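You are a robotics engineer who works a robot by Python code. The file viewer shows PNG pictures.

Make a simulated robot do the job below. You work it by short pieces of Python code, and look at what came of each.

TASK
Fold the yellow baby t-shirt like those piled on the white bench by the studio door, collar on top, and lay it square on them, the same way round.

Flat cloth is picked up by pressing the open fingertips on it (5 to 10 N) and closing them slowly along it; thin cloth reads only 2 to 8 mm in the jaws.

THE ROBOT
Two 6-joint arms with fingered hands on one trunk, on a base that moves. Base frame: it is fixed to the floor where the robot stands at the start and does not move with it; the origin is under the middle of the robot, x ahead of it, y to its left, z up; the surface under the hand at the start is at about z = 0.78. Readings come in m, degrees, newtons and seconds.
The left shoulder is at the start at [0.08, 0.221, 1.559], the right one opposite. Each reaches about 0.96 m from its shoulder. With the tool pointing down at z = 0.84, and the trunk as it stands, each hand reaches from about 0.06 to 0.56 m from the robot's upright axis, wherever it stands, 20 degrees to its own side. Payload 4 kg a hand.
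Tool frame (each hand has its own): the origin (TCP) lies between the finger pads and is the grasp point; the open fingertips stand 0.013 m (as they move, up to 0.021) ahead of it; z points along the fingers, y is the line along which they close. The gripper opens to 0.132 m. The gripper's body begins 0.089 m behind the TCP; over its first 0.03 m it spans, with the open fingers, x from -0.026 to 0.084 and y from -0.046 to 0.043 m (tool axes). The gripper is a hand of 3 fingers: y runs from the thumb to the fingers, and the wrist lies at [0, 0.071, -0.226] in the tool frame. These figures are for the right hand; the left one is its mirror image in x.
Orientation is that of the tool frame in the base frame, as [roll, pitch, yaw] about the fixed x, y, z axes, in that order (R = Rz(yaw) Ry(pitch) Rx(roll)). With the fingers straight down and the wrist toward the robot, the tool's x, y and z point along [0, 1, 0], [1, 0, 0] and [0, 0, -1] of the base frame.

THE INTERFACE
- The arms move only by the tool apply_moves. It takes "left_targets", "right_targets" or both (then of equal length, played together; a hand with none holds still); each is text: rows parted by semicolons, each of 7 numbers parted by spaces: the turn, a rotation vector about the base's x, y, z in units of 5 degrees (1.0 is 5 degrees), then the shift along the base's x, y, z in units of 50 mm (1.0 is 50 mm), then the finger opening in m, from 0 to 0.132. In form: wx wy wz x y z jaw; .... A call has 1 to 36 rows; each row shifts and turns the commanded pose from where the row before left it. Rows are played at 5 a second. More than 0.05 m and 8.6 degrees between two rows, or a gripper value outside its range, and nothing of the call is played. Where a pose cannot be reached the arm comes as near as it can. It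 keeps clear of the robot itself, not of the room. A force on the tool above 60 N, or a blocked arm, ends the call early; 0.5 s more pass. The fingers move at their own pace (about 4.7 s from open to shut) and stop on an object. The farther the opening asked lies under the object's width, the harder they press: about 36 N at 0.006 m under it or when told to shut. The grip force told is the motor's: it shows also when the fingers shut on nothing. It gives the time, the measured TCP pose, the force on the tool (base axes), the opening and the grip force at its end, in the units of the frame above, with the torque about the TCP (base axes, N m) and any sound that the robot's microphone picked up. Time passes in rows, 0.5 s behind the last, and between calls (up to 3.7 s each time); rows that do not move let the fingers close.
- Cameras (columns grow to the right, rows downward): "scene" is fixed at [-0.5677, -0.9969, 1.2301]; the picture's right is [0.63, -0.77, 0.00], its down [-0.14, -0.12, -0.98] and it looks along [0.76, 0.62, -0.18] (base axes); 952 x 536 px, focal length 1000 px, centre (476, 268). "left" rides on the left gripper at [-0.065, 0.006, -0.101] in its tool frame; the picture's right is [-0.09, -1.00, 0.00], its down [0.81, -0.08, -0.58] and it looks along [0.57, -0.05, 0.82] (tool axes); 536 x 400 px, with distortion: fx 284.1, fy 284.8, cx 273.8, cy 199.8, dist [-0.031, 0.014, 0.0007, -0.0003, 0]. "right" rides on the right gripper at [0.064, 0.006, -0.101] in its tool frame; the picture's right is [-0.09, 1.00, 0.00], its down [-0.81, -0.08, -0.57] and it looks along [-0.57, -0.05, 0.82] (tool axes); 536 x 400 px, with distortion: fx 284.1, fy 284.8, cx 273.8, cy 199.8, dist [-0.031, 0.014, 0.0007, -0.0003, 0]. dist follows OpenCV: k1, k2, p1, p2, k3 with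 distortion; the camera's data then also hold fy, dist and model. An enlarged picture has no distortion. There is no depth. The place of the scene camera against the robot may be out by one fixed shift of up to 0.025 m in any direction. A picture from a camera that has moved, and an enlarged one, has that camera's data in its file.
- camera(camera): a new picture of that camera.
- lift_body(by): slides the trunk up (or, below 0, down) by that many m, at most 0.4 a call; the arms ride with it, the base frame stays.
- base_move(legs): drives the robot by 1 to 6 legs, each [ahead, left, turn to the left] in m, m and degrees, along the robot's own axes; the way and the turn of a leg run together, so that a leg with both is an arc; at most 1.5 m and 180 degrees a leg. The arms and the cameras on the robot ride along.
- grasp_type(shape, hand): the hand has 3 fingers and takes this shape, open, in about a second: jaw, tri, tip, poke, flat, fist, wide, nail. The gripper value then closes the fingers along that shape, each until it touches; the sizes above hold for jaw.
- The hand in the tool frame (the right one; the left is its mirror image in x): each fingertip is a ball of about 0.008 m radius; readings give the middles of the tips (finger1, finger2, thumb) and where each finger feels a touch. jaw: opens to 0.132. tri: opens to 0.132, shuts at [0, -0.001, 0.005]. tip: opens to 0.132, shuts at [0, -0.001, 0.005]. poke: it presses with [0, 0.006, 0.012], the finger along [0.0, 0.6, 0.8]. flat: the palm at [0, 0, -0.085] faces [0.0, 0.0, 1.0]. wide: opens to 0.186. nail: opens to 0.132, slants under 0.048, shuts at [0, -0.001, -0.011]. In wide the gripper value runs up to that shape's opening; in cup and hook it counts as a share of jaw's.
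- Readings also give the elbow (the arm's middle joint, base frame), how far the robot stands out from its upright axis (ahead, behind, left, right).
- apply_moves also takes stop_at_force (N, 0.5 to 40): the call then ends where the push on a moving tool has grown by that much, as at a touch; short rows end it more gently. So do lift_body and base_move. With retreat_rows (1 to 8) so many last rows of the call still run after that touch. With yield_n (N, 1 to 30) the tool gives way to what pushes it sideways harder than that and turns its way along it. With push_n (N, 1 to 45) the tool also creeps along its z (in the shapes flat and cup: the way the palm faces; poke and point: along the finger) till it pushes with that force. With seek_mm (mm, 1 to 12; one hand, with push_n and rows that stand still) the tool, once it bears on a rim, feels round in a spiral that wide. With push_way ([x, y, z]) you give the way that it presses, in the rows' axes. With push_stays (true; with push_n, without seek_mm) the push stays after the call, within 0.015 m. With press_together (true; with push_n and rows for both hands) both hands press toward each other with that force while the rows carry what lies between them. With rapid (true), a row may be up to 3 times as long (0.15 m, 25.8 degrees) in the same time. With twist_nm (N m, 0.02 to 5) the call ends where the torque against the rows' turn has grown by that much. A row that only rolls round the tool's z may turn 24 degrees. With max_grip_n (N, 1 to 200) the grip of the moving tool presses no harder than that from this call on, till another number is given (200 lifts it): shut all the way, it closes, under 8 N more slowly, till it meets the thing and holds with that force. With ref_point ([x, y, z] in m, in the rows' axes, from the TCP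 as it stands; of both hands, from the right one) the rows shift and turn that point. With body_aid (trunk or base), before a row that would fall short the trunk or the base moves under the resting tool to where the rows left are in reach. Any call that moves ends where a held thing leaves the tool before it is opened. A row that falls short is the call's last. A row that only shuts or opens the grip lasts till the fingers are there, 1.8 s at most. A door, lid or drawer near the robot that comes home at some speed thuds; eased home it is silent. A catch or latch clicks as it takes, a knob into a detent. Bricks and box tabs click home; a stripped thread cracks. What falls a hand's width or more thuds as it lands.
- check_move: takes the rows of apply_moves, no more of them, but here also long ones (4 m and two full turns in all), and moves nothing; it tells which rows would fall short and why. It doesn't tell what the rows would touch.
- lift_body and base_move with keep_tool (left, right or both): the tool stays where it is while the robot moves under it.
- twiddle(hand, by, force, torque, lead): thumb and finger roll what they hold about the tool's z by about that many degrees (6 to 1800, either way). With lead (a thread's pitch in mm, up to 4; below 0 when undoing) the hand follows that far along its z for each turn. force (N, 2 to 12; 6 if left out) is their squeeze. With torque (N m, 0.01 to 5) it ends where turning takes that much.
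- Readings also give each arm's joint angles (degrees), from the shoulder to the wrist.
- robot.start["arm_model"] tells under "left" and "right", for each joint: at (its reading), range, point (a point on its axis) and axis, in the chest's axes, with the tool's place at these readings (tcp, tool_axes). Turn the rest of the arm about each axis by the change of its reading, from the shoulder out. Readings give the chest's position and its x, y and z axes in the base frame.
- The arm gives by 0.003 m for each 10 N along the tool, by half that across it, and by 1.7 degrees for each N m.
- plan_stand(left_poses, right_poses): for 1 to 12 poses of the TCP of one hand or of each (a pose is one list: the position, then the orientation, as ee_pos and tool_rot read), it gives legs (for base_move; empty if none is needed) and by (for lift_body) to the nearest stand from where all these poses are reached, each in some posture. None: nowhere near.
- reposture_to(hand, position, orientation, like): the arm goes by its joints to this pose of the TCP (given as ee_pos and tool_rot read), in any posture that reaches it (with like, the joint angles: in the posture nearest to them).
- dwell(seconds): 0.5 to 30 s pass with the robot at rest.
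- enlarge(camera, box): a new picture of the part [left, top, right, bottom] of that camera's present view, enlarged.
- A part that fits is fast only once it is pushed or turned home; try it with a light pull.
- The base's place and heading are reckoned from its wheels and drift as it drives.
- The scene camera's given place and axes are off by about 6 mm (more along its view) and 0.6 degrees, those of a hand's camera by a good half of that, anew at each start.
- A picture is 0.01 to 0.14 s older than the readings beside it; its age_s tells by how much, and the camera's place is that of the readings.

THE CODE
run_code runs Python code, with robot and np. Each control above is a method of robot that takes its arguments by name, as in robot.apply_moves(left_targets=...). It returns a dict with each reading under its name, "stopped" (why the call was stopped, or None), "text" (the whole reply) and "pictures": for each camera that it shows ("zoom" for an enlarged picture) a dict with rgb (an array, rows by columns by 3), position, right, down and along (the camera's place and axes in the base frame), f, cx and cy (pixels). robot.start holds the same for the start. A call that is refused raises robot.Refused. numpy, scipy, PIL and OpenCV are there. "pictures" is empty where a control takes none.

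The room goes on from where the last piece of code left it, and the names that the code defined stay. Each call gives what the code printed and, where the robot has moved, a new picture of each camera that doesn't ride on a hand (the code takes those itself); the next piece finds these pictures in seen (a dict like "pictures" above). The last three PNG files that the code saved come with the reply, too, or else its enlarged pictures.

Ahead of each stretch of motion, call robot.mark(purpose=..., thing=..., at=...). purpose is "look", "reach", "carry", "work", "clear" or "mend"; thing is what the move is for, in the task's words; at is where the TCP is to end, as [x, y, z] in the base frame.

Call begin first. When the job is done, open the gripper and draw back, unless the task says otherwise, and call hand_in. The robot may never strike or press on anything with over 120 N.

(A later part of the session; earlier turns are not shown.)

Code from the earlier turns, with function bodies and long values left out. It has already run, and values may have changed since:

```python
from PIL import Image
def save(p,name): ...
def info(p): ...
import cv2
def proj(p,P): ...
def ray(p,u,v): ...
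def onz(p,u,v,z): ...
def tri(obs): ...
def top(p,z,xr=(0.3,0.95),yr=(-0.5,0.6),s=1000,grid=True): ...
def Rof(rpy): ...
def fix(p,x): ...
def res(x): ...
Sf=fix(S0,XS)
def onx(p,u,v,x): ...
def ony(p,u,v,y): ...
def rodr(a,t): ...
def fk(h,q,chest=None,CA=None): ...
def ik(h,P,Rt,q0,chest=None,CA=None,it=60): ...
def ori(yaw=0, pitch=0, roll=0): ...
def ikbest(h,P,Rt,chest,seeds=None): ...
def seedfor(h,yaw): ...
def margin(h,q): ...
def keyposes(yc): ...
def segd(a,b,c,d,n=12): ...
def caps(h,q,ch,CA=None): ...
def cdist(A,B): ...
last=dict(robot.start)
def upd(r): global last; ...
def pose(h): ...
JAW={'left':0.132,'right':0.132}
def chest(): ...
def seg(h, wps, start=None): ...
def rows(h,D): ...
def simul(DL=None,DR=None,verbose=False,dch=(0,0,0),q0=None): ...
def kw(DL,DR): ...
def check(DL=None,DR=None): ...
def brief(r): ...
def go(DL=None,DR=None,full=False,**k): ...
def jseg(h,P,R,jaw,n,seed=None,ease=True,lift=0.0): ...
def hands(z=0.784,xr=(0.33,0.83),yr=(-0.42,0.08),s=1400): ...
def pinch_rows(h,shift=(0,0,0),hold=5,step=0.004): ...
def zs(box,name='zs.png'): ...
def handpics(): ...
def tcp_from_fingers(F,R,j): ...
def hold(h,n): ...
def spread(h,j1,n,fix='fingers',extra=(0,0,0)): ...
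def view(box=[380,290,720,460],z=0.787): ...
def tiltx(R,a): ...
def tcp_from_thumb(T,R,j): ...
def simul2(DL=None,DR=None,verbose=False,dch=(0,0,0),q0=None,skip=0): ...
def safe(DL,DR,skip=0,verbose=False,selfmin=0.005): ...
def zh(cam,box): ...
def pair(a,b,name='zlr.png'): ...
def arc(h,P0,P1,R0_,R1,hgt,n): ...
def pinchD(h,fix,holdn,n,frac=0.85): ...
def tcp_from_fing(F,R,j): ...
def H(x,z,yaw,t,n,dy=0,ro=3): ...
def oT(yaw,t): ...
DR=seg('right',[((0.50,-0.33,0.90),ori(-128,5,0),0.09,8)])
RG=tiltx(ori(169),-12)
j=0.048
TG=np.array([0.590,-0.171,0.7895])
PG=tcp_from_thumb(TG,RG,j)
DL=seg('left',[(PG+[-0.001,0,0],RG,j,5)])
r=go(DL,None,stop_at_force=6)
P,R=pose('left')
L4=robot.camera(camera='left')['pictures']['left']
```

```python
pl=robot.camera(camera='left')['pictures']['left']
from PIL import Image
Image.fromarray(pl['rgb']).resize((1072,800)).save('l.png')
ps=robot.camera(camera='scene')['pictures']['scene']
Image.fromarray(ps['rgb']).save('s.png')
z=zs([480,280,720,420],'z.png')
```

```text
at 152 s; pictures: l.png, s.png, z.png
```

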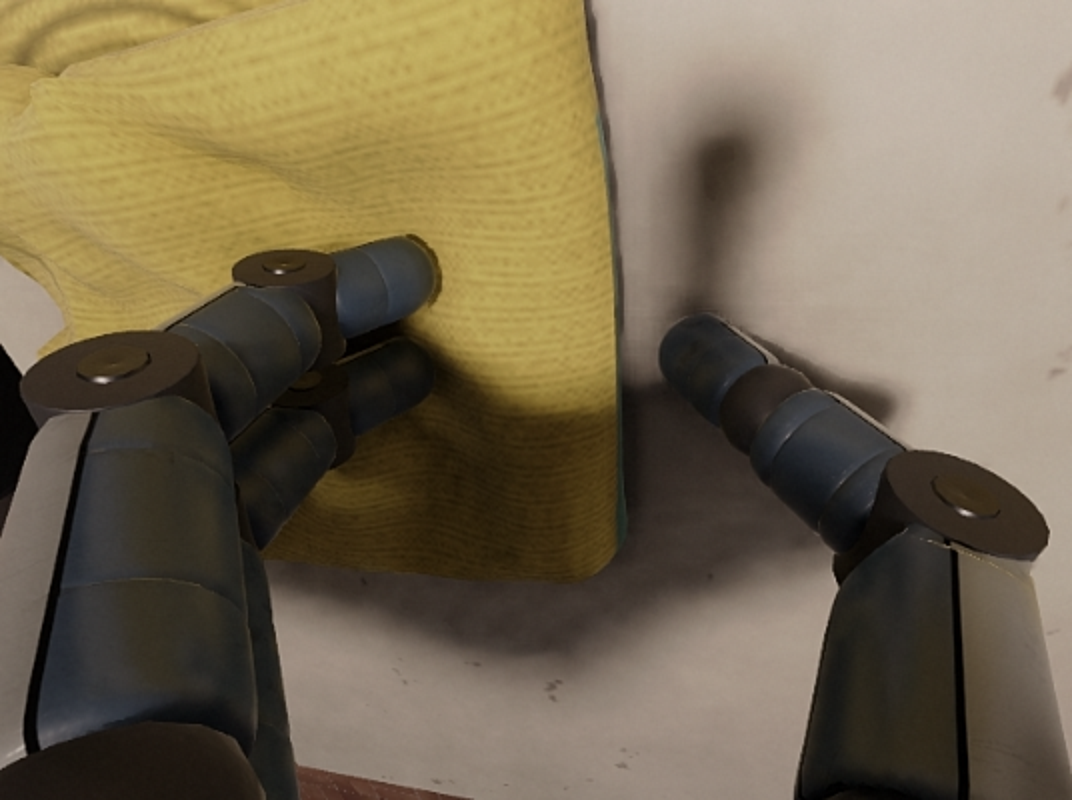

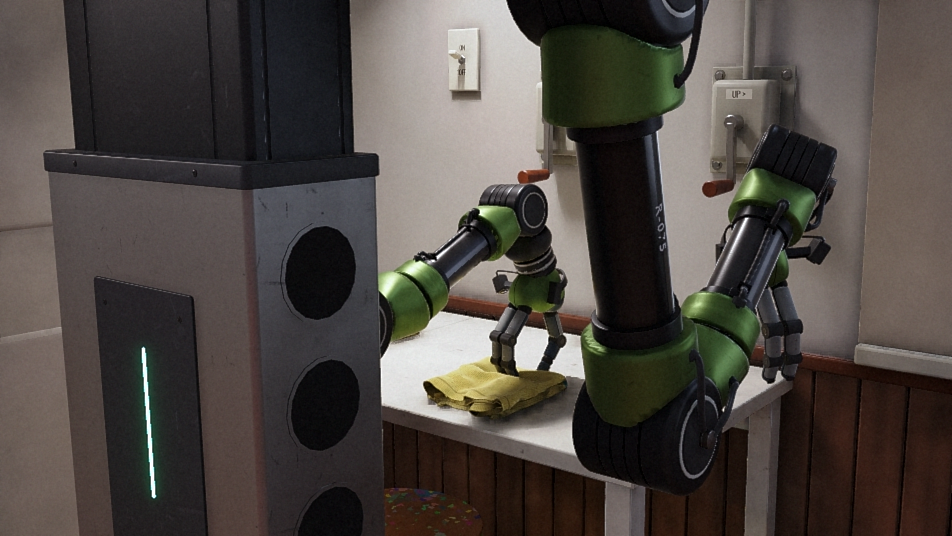

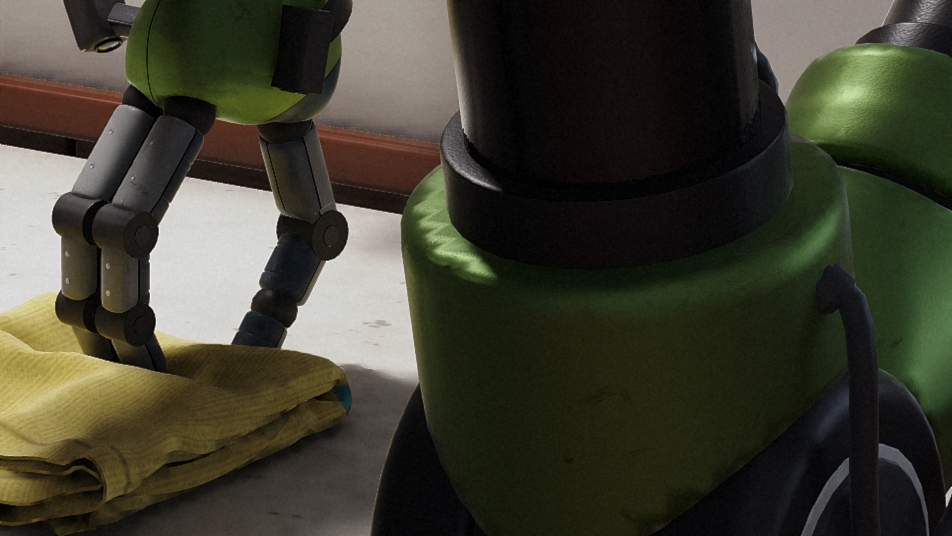

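```python
P0,R0=pose('left')
print(P0,np.round(R0,3),JAW)
yv=R0[:,1]; print('closing line',yv)
wps=[]
j0=0.048
for k in range(1,10):
    j=j0-0.004*k
    d=j0-j
    P=P0+yv*d/2           # fingers stay
    P=P+np.array([0,0,-yv[2]*min(d,0.018)])   # thumb stays low for the first 18 mm
    wps.append((P,R0,j,1))
Pl=wps[-1][0]+yv*0.002
wps.append((Pl,R0,0.0,1))
wps.append((Pl,R0,0.0,3))
DL=seg('left',wps)
print(np.round(Pl,4))
print(safe(DL,None))
```

```text
[ 0.5578 -0.1653  0.801 ] [[-0.191 -0.961 -0.2  ]
 [-0.982  0.186  0.042]
 [-0.003  0.204 -0.979]] {'left': 0.048, 'right': 0.09}
closing line [-0.96101904  0.18607599  0.20449481]
[ 0.5386 -0.1616  0.8014]
{'err': 0.0, 'ang': 0.0, 'mar': 1.102, 'self': 0.263, 'obs': 0.159, 'wall': 0.583}
every row is in reach
True
at 152 s; pictures: scene
```

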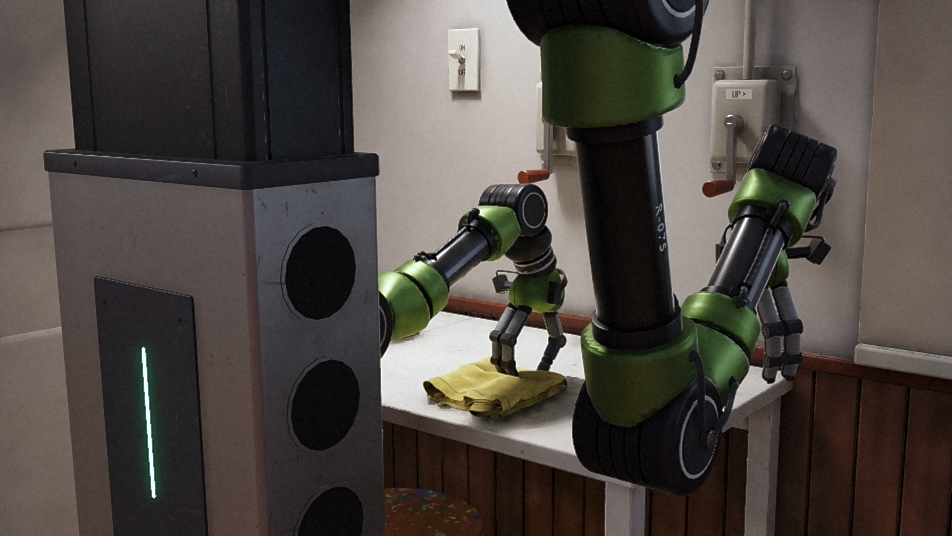

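```python
robot.mark(purpose='reach',thing='folded yellow t-shirt (pinch its fold edge)',at=[float(v) for v in Pl])
r=go(DL,None,max_grip_n=12)
print(last['left_gripper_width'],last['left_finger_force'],last['left_wrist_force'],last['left_touch'],last['left_fingertips'])
pl=robot.camera(camera='left')['pictures']['left']
Image.fromarray(pl['rgb']).resize((1072,800)).save('l.png')
z=zs([400,320,600,432],'z.png')
```

```text
stopped: None clock 154.9
  left [0.5395, -0.161, 0.8007] [168.1, 0.2, -101.0] F [0.4, -0.4, 1.8] w 0.0108 grip 12.1 q [-0.7, 10.8, 0.0, 103.3, 4.7, -86.2, 170.4]
  right [0.5004, -0.5366, 0.9] [-176.8, -4.0, -38.2] F [-0.1, -0.5, 0.4] w 0.0893 grip 0.0 q [-0.2, 5.5, 0.0, 126.0, 30.6, -97.5, 140.3]
0.0108 12.1 [0.4, -0.4, 1.8] [None, None, [0.001, -0.0352, 0.0141]] [[-0.0117, 0.01, 0.0039], [0.0115, 0.0121, 0.0041], [0.0001, -0.0095, 0.0022]]
at 155 s; pictures: scene, l.png, z.png
```

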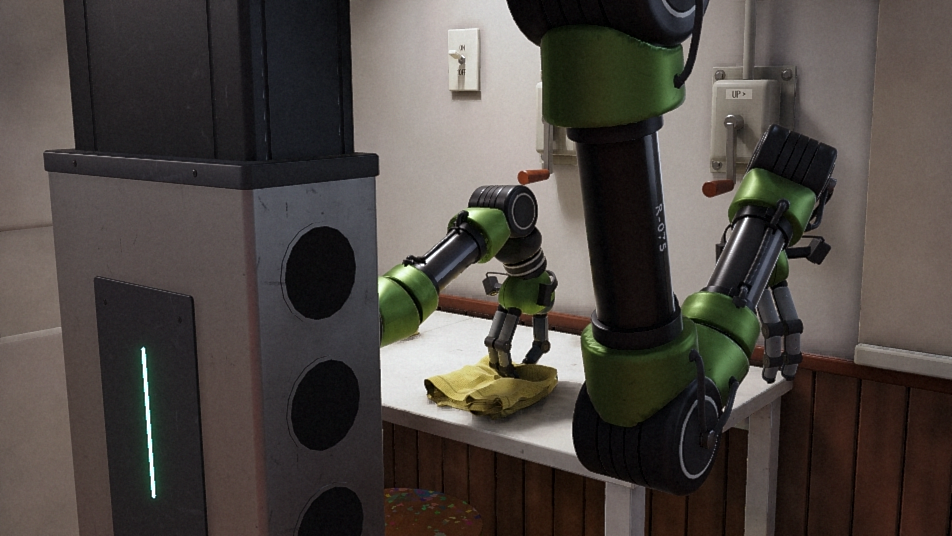

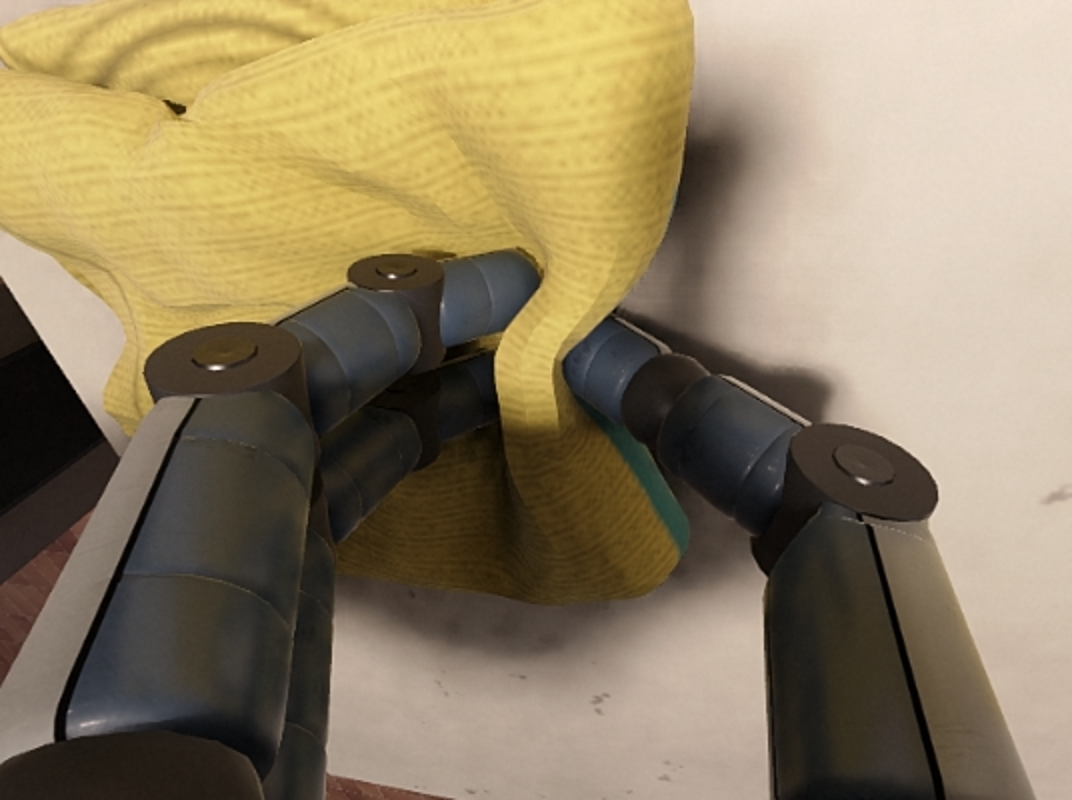

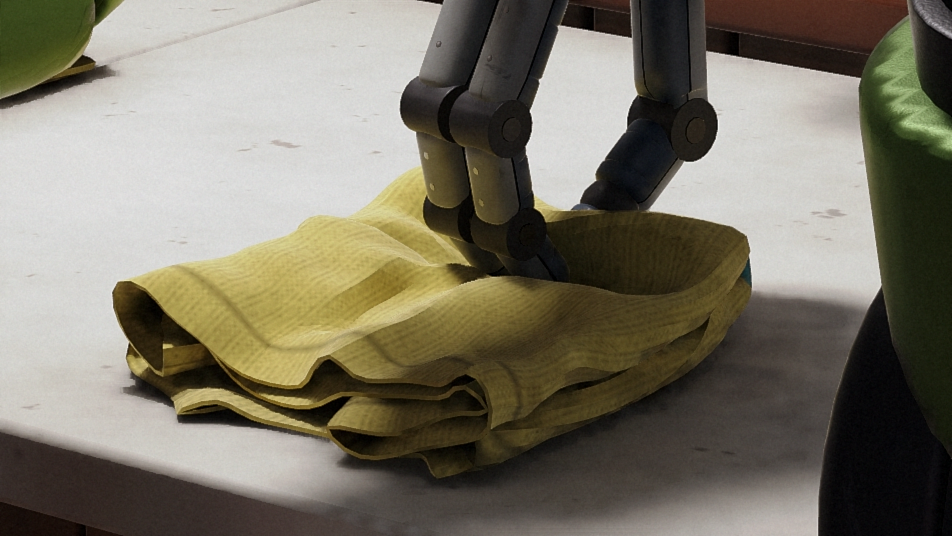

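```python
wps=[(np.array([0.535,-0.161,0.828]),tiltx(ori(169),-10),0.0,3),
     (np.array([0.515,-0.161,0.895]),oT(169,0),0.0,4),
     (np.array([0.503,-0.160,0.965]),oT(169,10),0.0,4),
     (np.array([0.510,-0.150,1.015]),oT(169,22),0.0,4)]
DL=seg('left',wps)
ok=safe(DL,None)
print(ok)
if ok:
    robot.mark(purpose='carry',thing='folded yellow t-shirt',at=[0.51,-0.15,1.015])
    r=go(DL,None)
    pl=robot.camera(camera='left')['pictures']['left']
    Image.fromarray(pl['rgb']).resize((1072,800)).save('l.png')
    z=zs([320,190,660,400],'z.png')
```

```text
{'err': 0.0, 'ang': 0.043, 'mar': 0.0, 'self': 0.266, 'obs': 0.174, 'wall': 0.563}
every row is in reach
True
stopped: None clock 158.8
  left [0.5097, -0.1506, 1.0152] [-157.9, -0.1, -101.0] F [0.7, 0.3, 0.1] w 0.0097 grip 11.9 q [6.2, 5.6, 0.0, 143.6, 15.2, -88.2, 171.4]
  right [0.5004, -0.5365, 0.9] [-176.8, -4.0, -38.2] F [-0.1, -0.2, 0.4] w 0.0893 grip 0.1 q [-0.2, 5.5, 0.0, 125.9, 30.6, -97.5, 140.3]
at 159 s; pictures: scene, l.png, z.png
```

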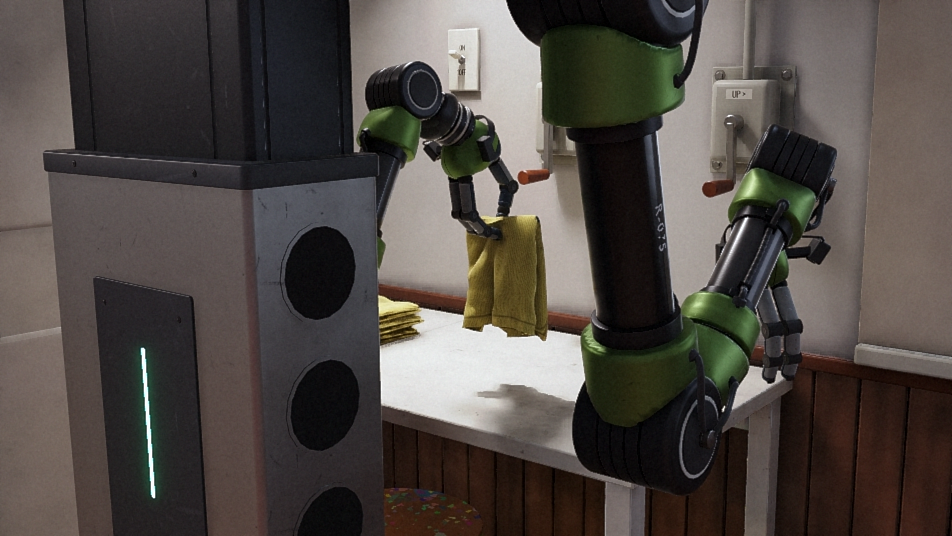

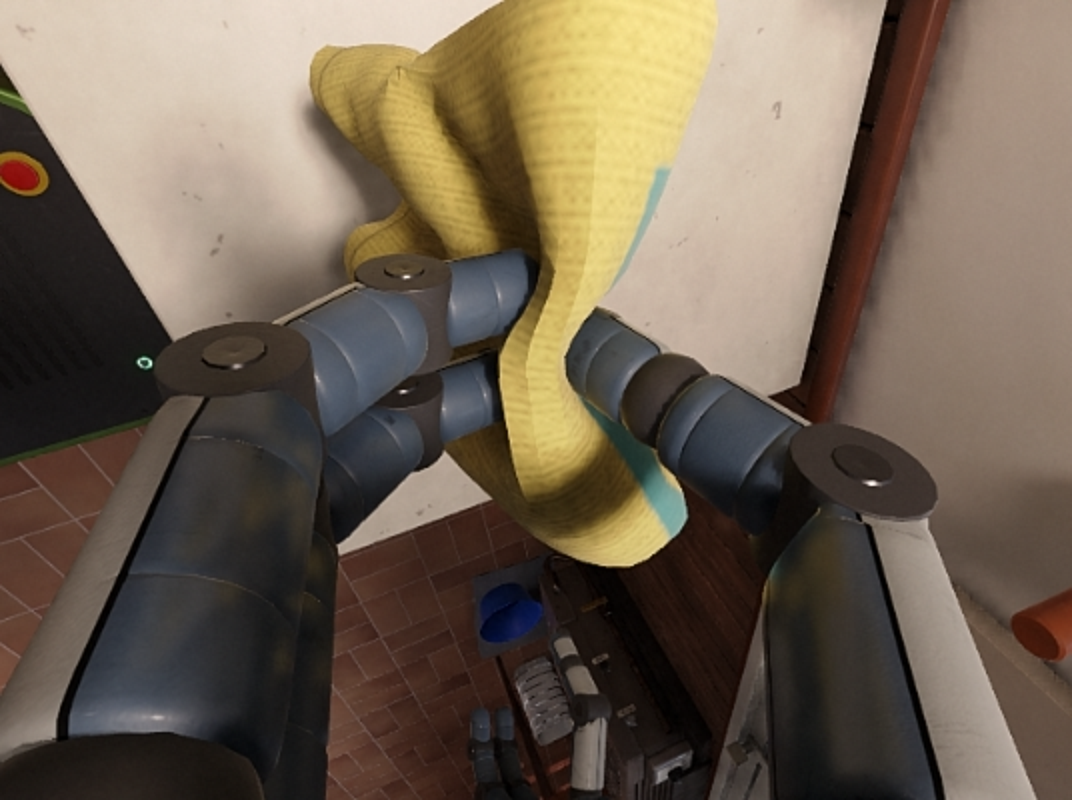

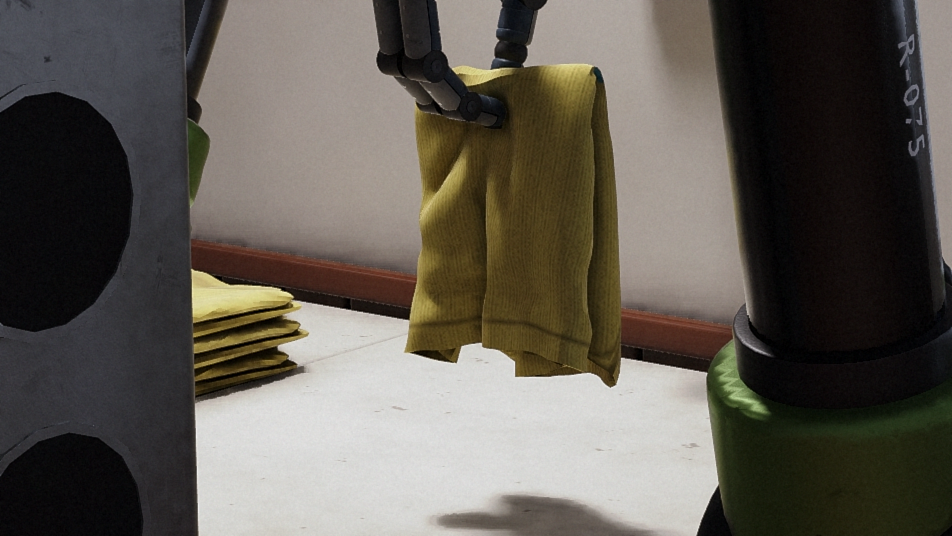

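```python
pr=robot.camera(camera='right')['pictures']['right']
Image.fromarray(pr['rgb']).resize((1072,800)).save('r.png')
print({k:(v if k!='rgb' else None) for k,v in z.items()})
print({k:(v if k!='rgb' else None) for k,v in Sf.items()} if isinstance(Sf,dict) else Sf)
def ray(p,u,v):
    d=np.array(p['along'])+np.array(p['right'])*(u-p['cx'])/p['f']+np.array(p['down'])*(v-p['cy'])/p['f']
    return np.array(p['position']),d
def onx(p,u,v,x):
    o,d=ray(p,u,v); return o+d*(x-o[0])/d[0]
def ony(p,u,v,y):
    o,d=ray(p,u,v); return o+d*(y-o[1])/d[1]
def prj(p,X):
    d=np.array(X)-np.array(p['position']); w=d@np.array(p['along'])
    return np.array([p['cx']+p['f']*(d@np.array(p['right']))/w,p['cy']+p['f']*(d@np.array(p['down']))/w])
print('tcp px',prj(z,pose('left')[0]))
for n,(u,v) in dict(topR=(595,66),hemR=(588,372),colR=(614,386),hemL=(405,352),topL=(416,100)).items():
    print(n,[np.round(ony(z,u,v,y),3) for y in ((-0.215,-0.225,-0.235) if n[-1]=='R' else (-0.07,-0.08,-0.09))])
```

```text
{'position': array([-0.56895919, -0.98395354,  1.20925498]), 'right': array([ 0.6284816 , -0.77777768, -0.00456163]), 'down': array([-0.14406778, -0.11067218, -0.98337118]), 'along': array([ 0.76437826,  0.61871026, -0.18161099]), 'f': 2552.9, 'cx': 440.3, 'cy': 199.1, 'age_s': 0.051, 'rgb': None}
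{'position': array([-0.56895919, -0.98395354,  1.20925498]), 'right': array([ 0.6284816 , -0.77777768, -0.00456163]), 'down': array([-0.14406778, -0.11067218, -0.98337118]), 'along': array([ 0.76437826,  0.61871026, -0.18161099]), 'f': 1000.2, 'cx': 476.0, 'cy': 268.0, 'age_s': 0.048, 'rgb': None}
tcp px [497.17130822  93.66701834]
topR [array([ 0.51 , -0.215,  1.035]), array([ 0.496, -0.225,  1.038]), array([ 0.482, -0.235,  1.04 ])]
hemR [array([ 0.505, -0.215,  0.872]), array([ 0.491, -0.225,  0.876]), array([ 0.477, -0.235,  0.881])]
colR [array([ 0.529, -0.215,  0.859]), array([ 0.515, -0.225,  0.864]), array([ 0.501, -0.235,  0.868])]
hemL [array([ 0.527, -0.07 ,  0.856]), array([ 0.515, -0.08 ,  0.86 ]), array([ 0.503, -0.09 ,  0.864])]
topL [array([ 0.539, -0.07 ,  1.001]), array([ 0.527, -0.08 ,  1.004]), array([ 0.514, -0.09 ,  1.006])]
at 160 s; pictures: r.png
```

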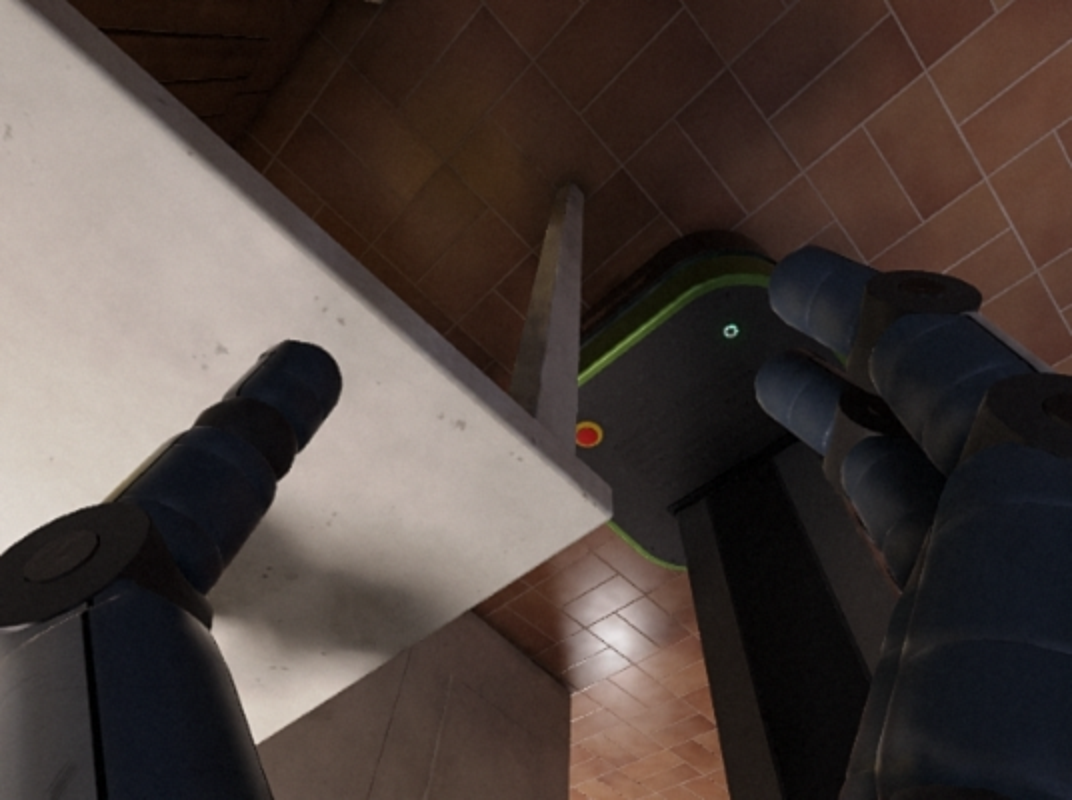

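```python
print(tri([(z,597,73),(pl,685/2,520/2)]))
print(tri([(z,405,352),(pl,312/2,62/2)]))
print(tri([(z,484,345),(pl,350/2,245/2)]))
print(tri([(z,484,345),(pl,400/2,70/2)]))
print(tri([(z,458,360),(pl,418/2,55/2)]))
# column edge & right arm vs. pile
S=Sf
for u in (48,255,382):
    o,d=ray(S,u,300); print(u,[np.round(o+d*(y-o[1])/d[1],3) for y in (-0.371-0.09,-0.371-0.11,-0.371+0.09,-0.371+0.11)])
for c in [(0.518,0.14),(0.518,0.288),(0.69,0.14),(0.69,0.288)]:
    print(c,np.round(prj(S,[*c,0.85])))
o,d=ray(S,382,330); Ce=o+d*(-0.47-o[1])/d[1]
o,d=ray(S,585,300); Ae=o+d*(0.83/(d@S['along']))
o,d=ray(S,575,420); Ee=o+d*(0.83/(d@S['along']))
for dy in (0.12,0.13,0.14,0.15,0.16,0.18):
    print(dy,np.round(prj(S,Ce+[0,dy,0])),np.round(prj(S,Ae+[0,dy,0])),np.round(prj(S,Ee+[0,dy,0])))
```

```text
Traceback (most recent call last):
  File "code76", line 2, in <module>
    print(tri([(z,597,73),(pl,685/2,520/2)]))
          ~~~^^^^^^^^^^^^^^^^^^^^^^^^^^^^^^^
  File "code3", line 25, in tri
    d=ray(p,u,v); M=np.eye(3)-np.outer(d,d); A+=M; b+=M@p['position']
                    ~~~~~~~~~^~~~~~~~~~~~~~
ValueError: operands could not be broadcast together with shapes (3,3) (6,6)
at 160 s; pictures: none, as the robot has not moved
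```

```python
import cv2
print({k:(v if k!='rgb' else None) for k,v in pl.items()})
def ray(p,u,v):
    fx=p['f']; fy=p.get('fy',fx) or fx
    if p.get('dist') is not None:
        K=np.array([[fx,0,p['cx']],[0,fy,p['cy']],[0,0,1.]])
        a,b=cv2.undistortPoints(np.array([[[u,v]]],float),K,np.array(p['dist'],float))[0,0]
    else:
        a,b=(u-p['cx'])/fx,(v-p['cy'])/fy
    d=np.array(p['along'])+np.array(p['right'])*a+np.array(p['down'])*b
    return d/np.linalg.norm(d)
def onx(p,u,v,x):
    o=np.array(p['position']); d=ray(p,u,v); return o+d*(x-o[0])/d[0]
def ony(p,u,v,y):
    o=np.array(p['position']); d=ray(p,u,v); return o+d*(y-o[1])/d[1]
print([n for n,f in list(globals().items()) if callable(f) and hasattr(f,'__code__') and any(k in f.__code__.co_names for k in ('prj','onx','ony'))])
print(tri([(z,597,73),(pl,685/2,520/2)]))
print(tri([(z,405,352),(pl,312/2,62/2)]))
print(tri([(z,484,345),(pl,350/2,245/2)]))
print(tri([(z,484,345),(pl,400/2,70/2)]))
print(tri([(z,458,360),(pl,418/2,55/2)]))
S=Sf
for u in (48,255,382):
    print(u,[np.round(ony(S,u,300,y),3) for y in (-0.371-0.09,-0.371-0.11,-0.371+0.09,-0.371+0.11)])
for c in [(0.518,0.14),(0.518,0.288),(0.69,0.14),(0.69,0.288)]:
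    print(c,np.round(prj(S,[*c,0.85])))
o=S['position']
Ce=ony(S,382,330,-0.47)
d=ray(S,585,300); Ae=o+d*(0.83/(d@S['along']))
d=ray(S,575,420); Ee=o+d*(0.83/(d@S['along']))
for dy in (0.12,0.13,0.14,0.15,0.16,0.18):
    print(dy,np.round(prj(S,Ce+[0,dy,0])),np.round(prj(S,Ae+[0,dy,0])),np.round(prj(S,Ee+[0,dy,0])))
```

```text
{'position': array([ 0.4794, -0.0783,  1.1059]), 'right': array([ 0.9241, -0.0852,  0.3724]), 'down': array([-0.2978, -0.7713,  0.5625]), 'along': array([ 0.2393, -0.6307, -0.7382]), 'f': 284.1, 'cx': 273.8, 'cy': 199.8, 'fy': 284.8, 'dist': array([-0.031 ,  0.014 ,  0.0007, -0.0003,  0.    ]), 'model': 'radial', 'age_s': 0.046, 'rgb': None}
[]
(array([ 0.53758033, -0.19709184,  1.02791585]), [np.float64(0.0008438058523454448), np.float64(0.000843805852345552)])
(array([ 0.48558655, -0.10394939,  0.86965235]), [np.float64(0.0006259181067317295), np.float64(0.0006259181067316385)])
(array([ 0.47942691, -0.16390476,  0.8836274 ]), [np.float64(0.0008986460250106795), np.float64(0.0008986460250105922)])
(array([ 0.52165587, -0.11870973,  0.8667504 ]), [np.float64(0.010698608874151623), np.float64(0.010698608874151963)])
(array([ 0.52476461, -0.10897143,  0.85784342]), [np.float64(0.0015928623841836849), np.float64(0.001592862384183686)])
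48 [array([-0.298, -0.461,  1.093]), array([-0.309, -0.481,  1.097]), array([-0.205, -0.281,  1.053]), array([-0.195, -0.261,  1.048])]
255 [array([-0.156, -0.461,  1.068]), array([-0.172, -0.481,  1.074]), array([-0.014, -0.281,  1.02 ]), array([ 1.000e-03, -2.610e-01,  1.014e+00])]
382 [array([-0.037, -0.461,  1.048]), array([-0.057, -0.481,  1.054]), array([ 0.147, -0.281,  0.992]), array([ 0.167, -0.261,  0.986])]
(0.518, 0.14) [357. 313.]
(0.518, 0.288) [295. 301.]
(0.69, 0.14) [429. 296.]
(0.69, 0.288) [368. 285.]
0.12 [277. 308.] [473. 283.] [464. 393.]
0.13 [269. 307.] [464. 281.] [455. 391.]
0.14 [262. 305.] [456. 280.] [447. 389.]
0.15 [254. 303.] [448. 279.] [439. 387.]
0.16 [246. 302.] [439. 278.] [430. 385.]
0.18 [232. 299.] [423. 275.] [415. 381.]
at 160 s; pictures: none, as the robot has not moved
```

```python
robot.mark(purpose='carry',thing='folded yellow t-shirt',at=[0.51,-0.01,1.015])
r=robot.base_move(legs=[[0,0.14,0]]); upd(r); brief(r)
print(last['text'][-700:])
z=zs([260,190,560,370],'z.png')
pl=robot.camera(camera='left')['pictures']['left']
Image.fromarray(pl['rgb']).resize((1072,800)).save('l.png')
```

```text
stopped: None clock 162.1
  left [0.5103, -0.0095, 1.015] [-158.1, 0.0, -101.0] F [0.0, 0.4, 0.6] w 0.0097 grip 12.7 q [6.2, 5.7, 0.0, 143.5, 15.2, -88.4, 171.3]
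  right [0.5008, -0.3958, 0.9] [-176.8, -4.0, -38.2] F [0.0, -0.3, 0.5] w 0.0893 grip 0.0 q [-0.2, 5.5, 0.0, 125.9, 30.6, -97.5, 140.3]
left_elbow: [0.155, -0.003, 0.924]
right_ee_pos: [0.5008, -0.3958, 0.9]
right_tool_rot: [-176.8, -4.0, -38.2]
right_wrist_force: [0.0, -0.3, 0.5]
right_moment: [0.04, 0.01, -0.01]
right_gripper_width: 0.0893
right_finger_force: 0.0
right_shape: jaw
right_fingertips: [[0.0108, 0.053, 0.0052], [-0.0124, 0.0529, 0.0051], [-0.0001, -0.0538, 0.0036]]
right_joint angles: [-0.2, 5.5, 0.0, 125.9, 30.6, -97.5, 140.3]
right_elbow: [0.154, -0.452, 0.924]
trunk travel left (down, up): [-0.546, 0.294]
robot x, y, heading: [-0.0009, -0.2309, -0.1]
stands out: [0.56, 0.29, 0.32, 0.29]
chest position: [0.0024, -0.232, 1.2933]
chest axes: [[1.0, -0.0006, -0.002], [0.0006, 1.0, 0.0004], [0.002, -0.0004, 1.0]]
at 163 s; pictures: scene, z.png, l.png
```

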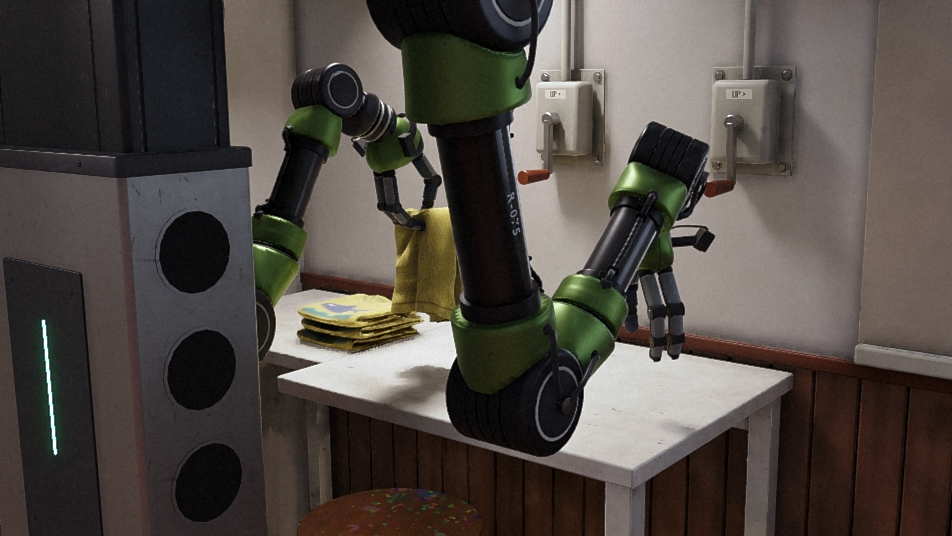

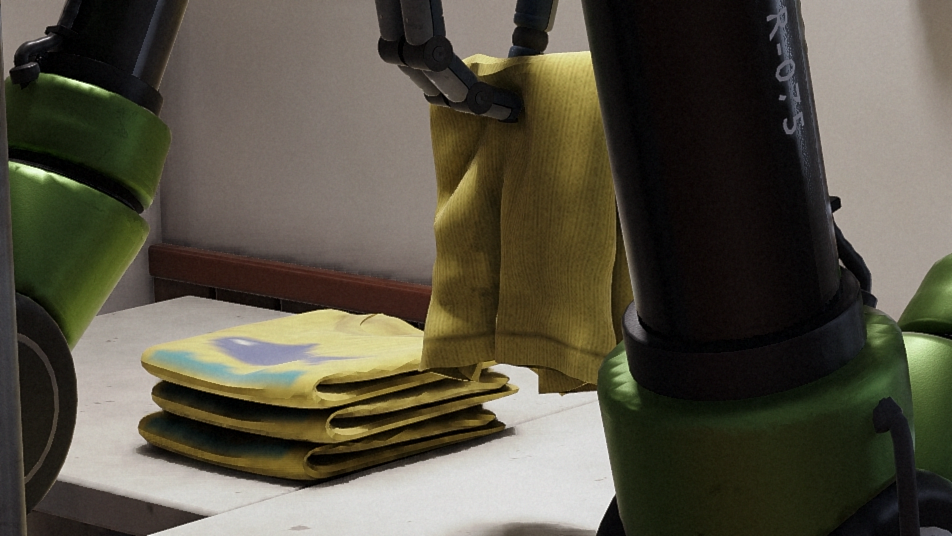

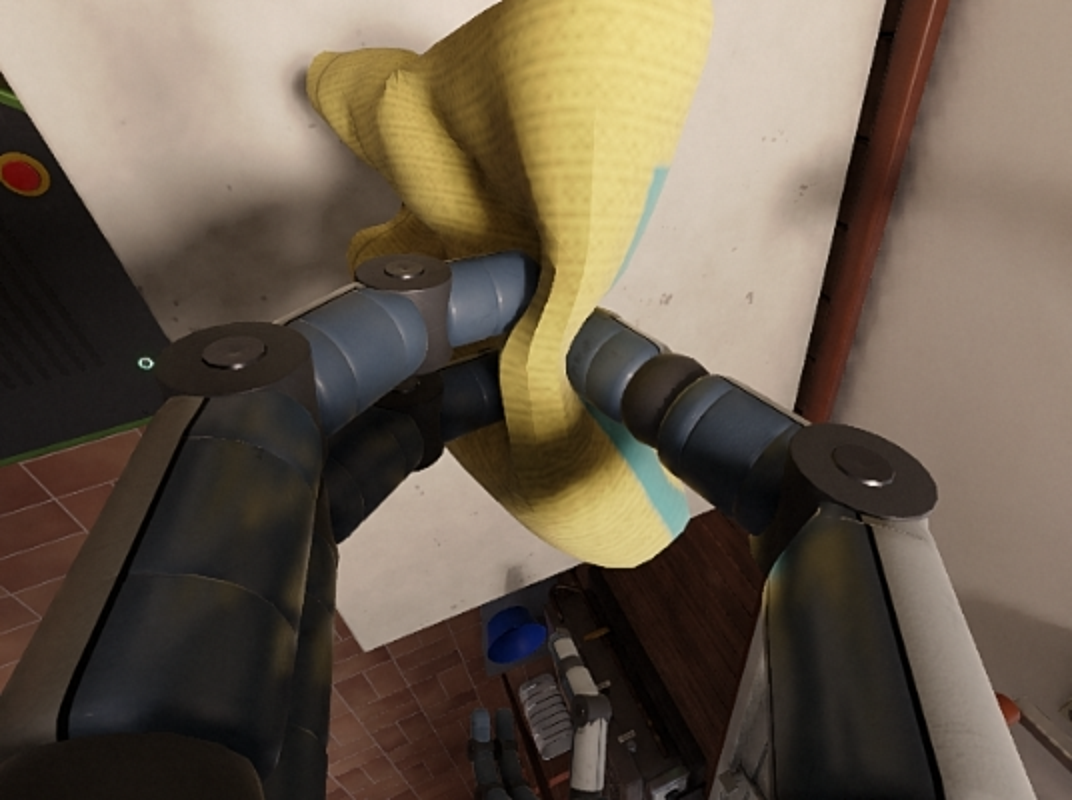

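```python
from PIL import ImageDraw
def tips(h):
    P,R=pose(h); return [P+R@np.array(t) for t in last[h+'_fingertips']]
def overlay(p,name,extra=()):
    im=Image.fromarray(p['rgb']).convert('RGB'); d=ImageDraw.Draw(im)
    for h in ('left','right'):
        for T in tips(h):
            u,v=prj(p,T); d.ellipse([u-3,v-3,u+3,v+3],outline='red')
    C=[(0.518,0.14),(0.69,0.14),(0.69,0.288),(0.518,0.288),(0.518,0.14)]
    for zz in (0.838,0.78):
        d.line([tuple(prj(p,[*c,zz])) for c in C],fill='cyan')
    for X in extra:
        u,v=prj(p,X); d.ellipse([u-3,v-3,u+3,v+3],outline='lime')
    im.save(name)
overlay(z,'o.png')
zpile0=z
z2=zs([600,270,720,380],'z2.png'); overlay(z2,'o2.png')
wps=[(np.array([0.535,0.07,1.035]),oT(170,27),0.0,4),
     (np.array([0.600,0.165,1.040]),oT(171,33),0.0,4),
     (np.array([0.665,0.208,1.030]),oT(172,38),0.0,4),
     (np.array([0.690,0.214,1.020]),oT(172,40),0.0,3)]
DL=seg('left',wps)
print(safe(DL,None))
```

```text
{'err': 0.0, 'ang': 0.0, 'mar': 2.428, 'self': 0.312, 'obs': 0.123, 'wall': 0.543}
every row is in reach
True
at 163 s; pictures: scene, o.png, z2.png, o2.png
```

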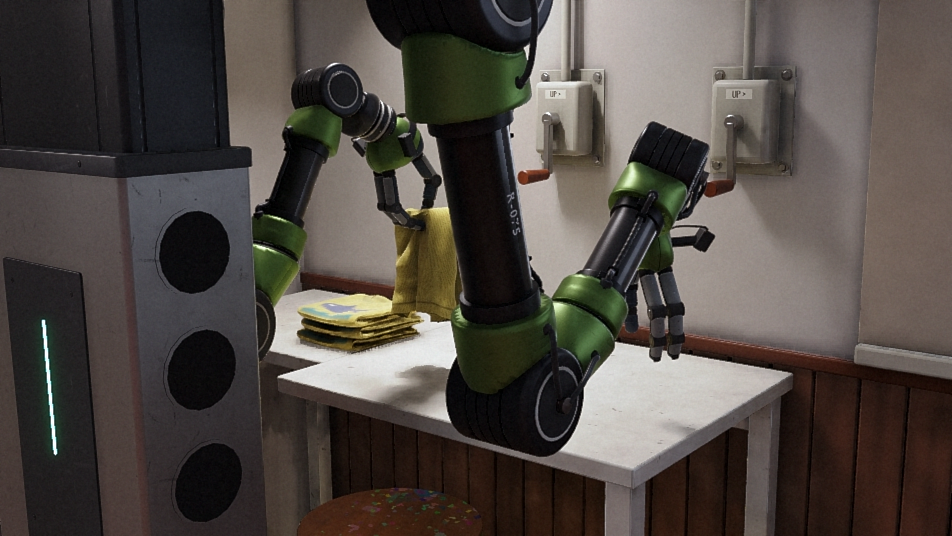

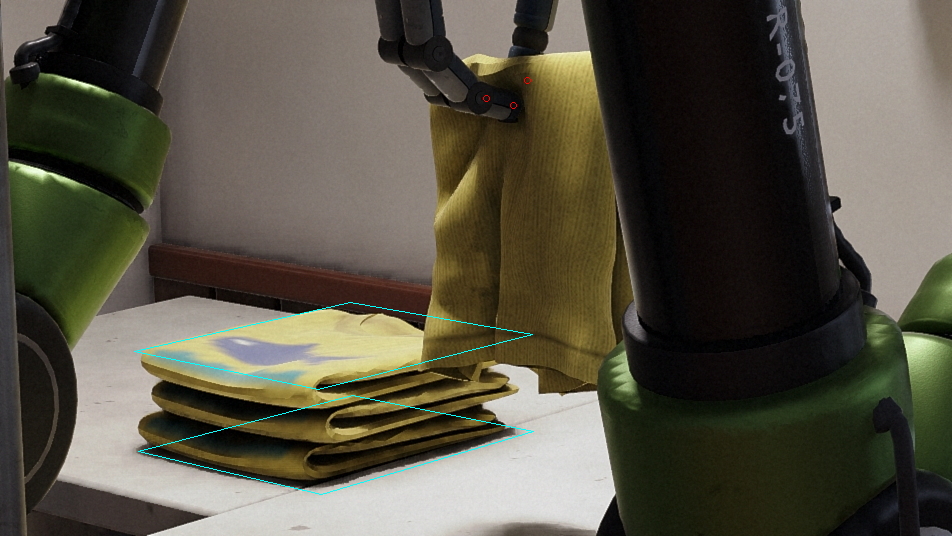

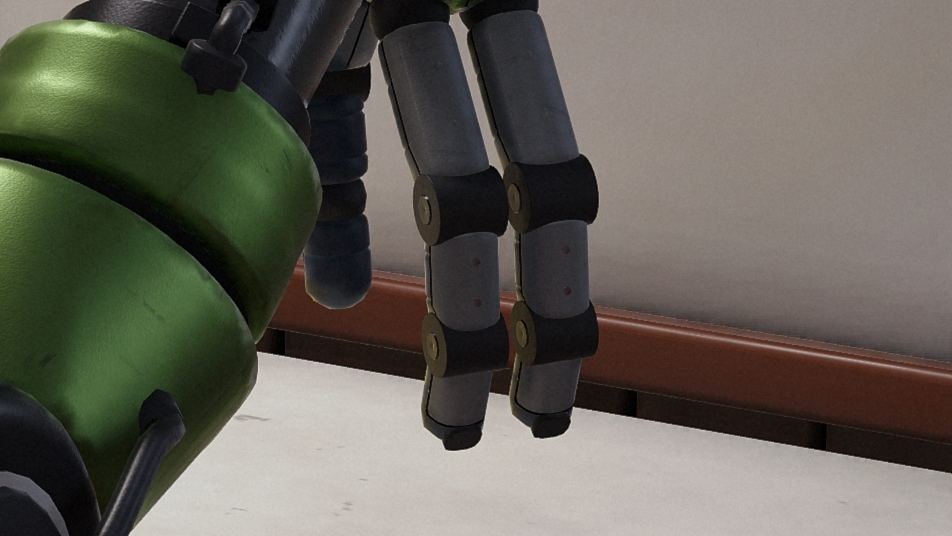

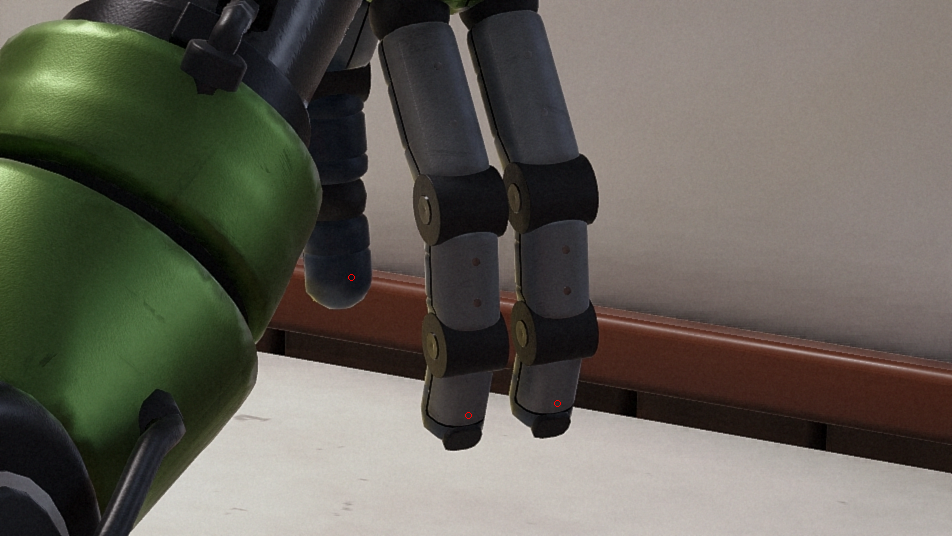

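```python
robot.mark(purpose='carry',thing='folded yellow t-shirt onto the pile',at=[0.69,0.214,1.02])
r=go(DL,None)
z=zs([260,170,500,370],'z.png'); overlay(z,'z.png')
pl=robot.camera(camera='left')['pictures']['left']
Image.fromarray(pl['rgb']).resize((1072,800)).save('l.png')
```

```text
stopped: None clock 167.5
  left [0.6892, 0.215, 1.0199] [-139.9, 0.0, -98.2] F [0.0, 0.5, 0.7] w 0.0097 grip 11.9 q [31.8, 24.3, 0.0, 103.9, 46.5, -60.7, 144.6]
  right [0.5008, -0.3949, 0.9001] [-176.8, -4.0, -38.2] F [-0.1, -0.2, 0.8] w 0.0893 grip 0.0 q [-0.2, 5.5, 0.0, 126.0, 30.6, -97.5, 140.3]
at 168 s; pictures: scene, z.png, l.png
```

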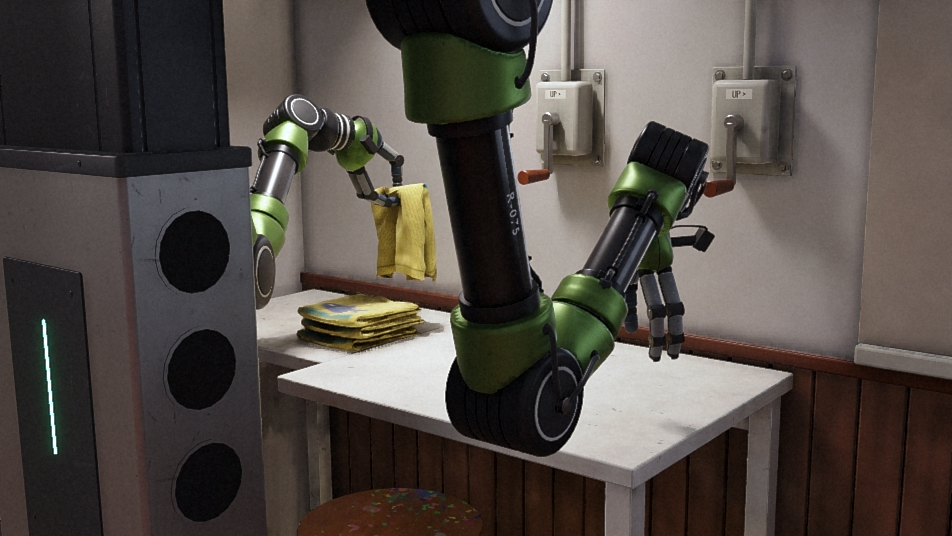

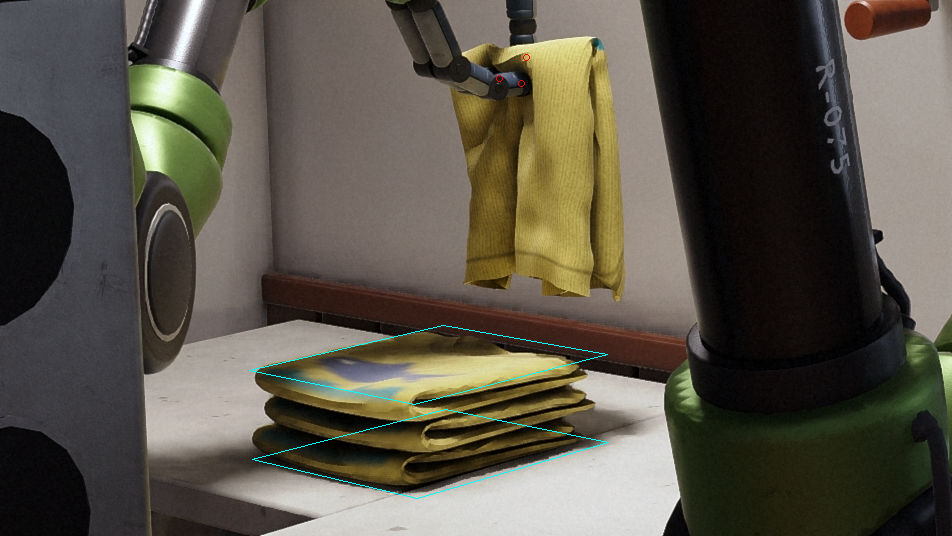

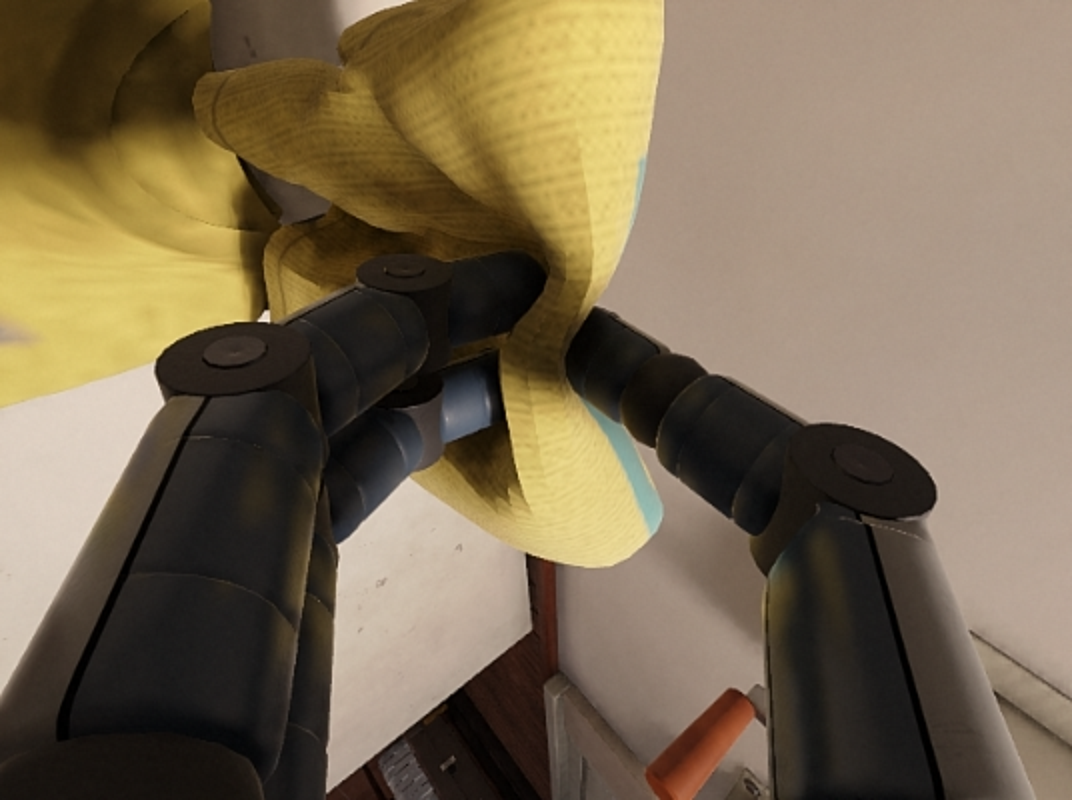

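```python
print('hemL',tri([(z,464,285),(pl,195/2,90/2)]))
print('hemM',tri([(z,515,272),(pl,272/2,240/2)]))
print('teal',tri([(z,597,45),(pl,655/2,530/2)]))
for n,(u,v) in dict(colR=(618,301),hemR=(590,290),colM=(543,294)).items():
    print(n,[np.round(ony(z,u,v,y),3) for y in (0.19,0.17,0.16,0.15)])
for n,(u,v) in dict(collar_mid=(112,130),neckR=(280,225),neckL=(205,5),edgeR1=(0,405),edgeR2=(155,365),shoulderR=(262,310)).items():
    print(n,np.round(onz(pl,u/2,v/2,0.835),3))
t=top(pl,0.836,(0.50,0.80),(0.08,0.38),2500)
print(type(t))
(t if isinstance(t,Image.Image) else Image.fromarray(t)).save('t.png')
```

```text
hemL (array([0.67076734, 0.25058211, 0.87322485]), [np.float64(0.0015240180487760752), np.float64(0.0015240180487759451)])
hemM (array([0.67405456, 0.20528025, 0.88698769]), [np.float64(0.0002615623064461229), np.float64(0.0002615623064460409)])
teal (array([0.7103688 , 0.16239928, 1.03629329]), [np.float64(0.0016785150749240977), np.float64(0.0016785150749241513)])
colR [array([0.758, 0.19 , 0.856]), array([0.735, 0.17 , 0.862]), array([0.724, 0.16 , 0.865]), array([0.713, 0.15 , 0.868])]
hemR [array([0.73 , 0.19 , 0.868]), array([0.708, 0.17 , 0.874]), array([0.697, 0.16 , 0.877]), array([0.686, 0.15 , 0.88 ])]
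colM [array([0.684, 0.19 , 0.873]), array([0.663, 0.17 , 0.878]), array([0.652, 0.16 , 0.881]), array([0.642, 0.15 , 0.884])]
collar_mid [0.646 0.237 0.835]
neckR [0.69  0.19  0.835]
neckL [0.689 0.27  0.835]
edgeR1 [0.571 0.154 0.835]
edgeR2 [0.622 0.147 0.835]
shoulderR [0.671 0.155 0.835]
<class 'numpy.ndarray'>
at 168 s; pictures: t.png
```

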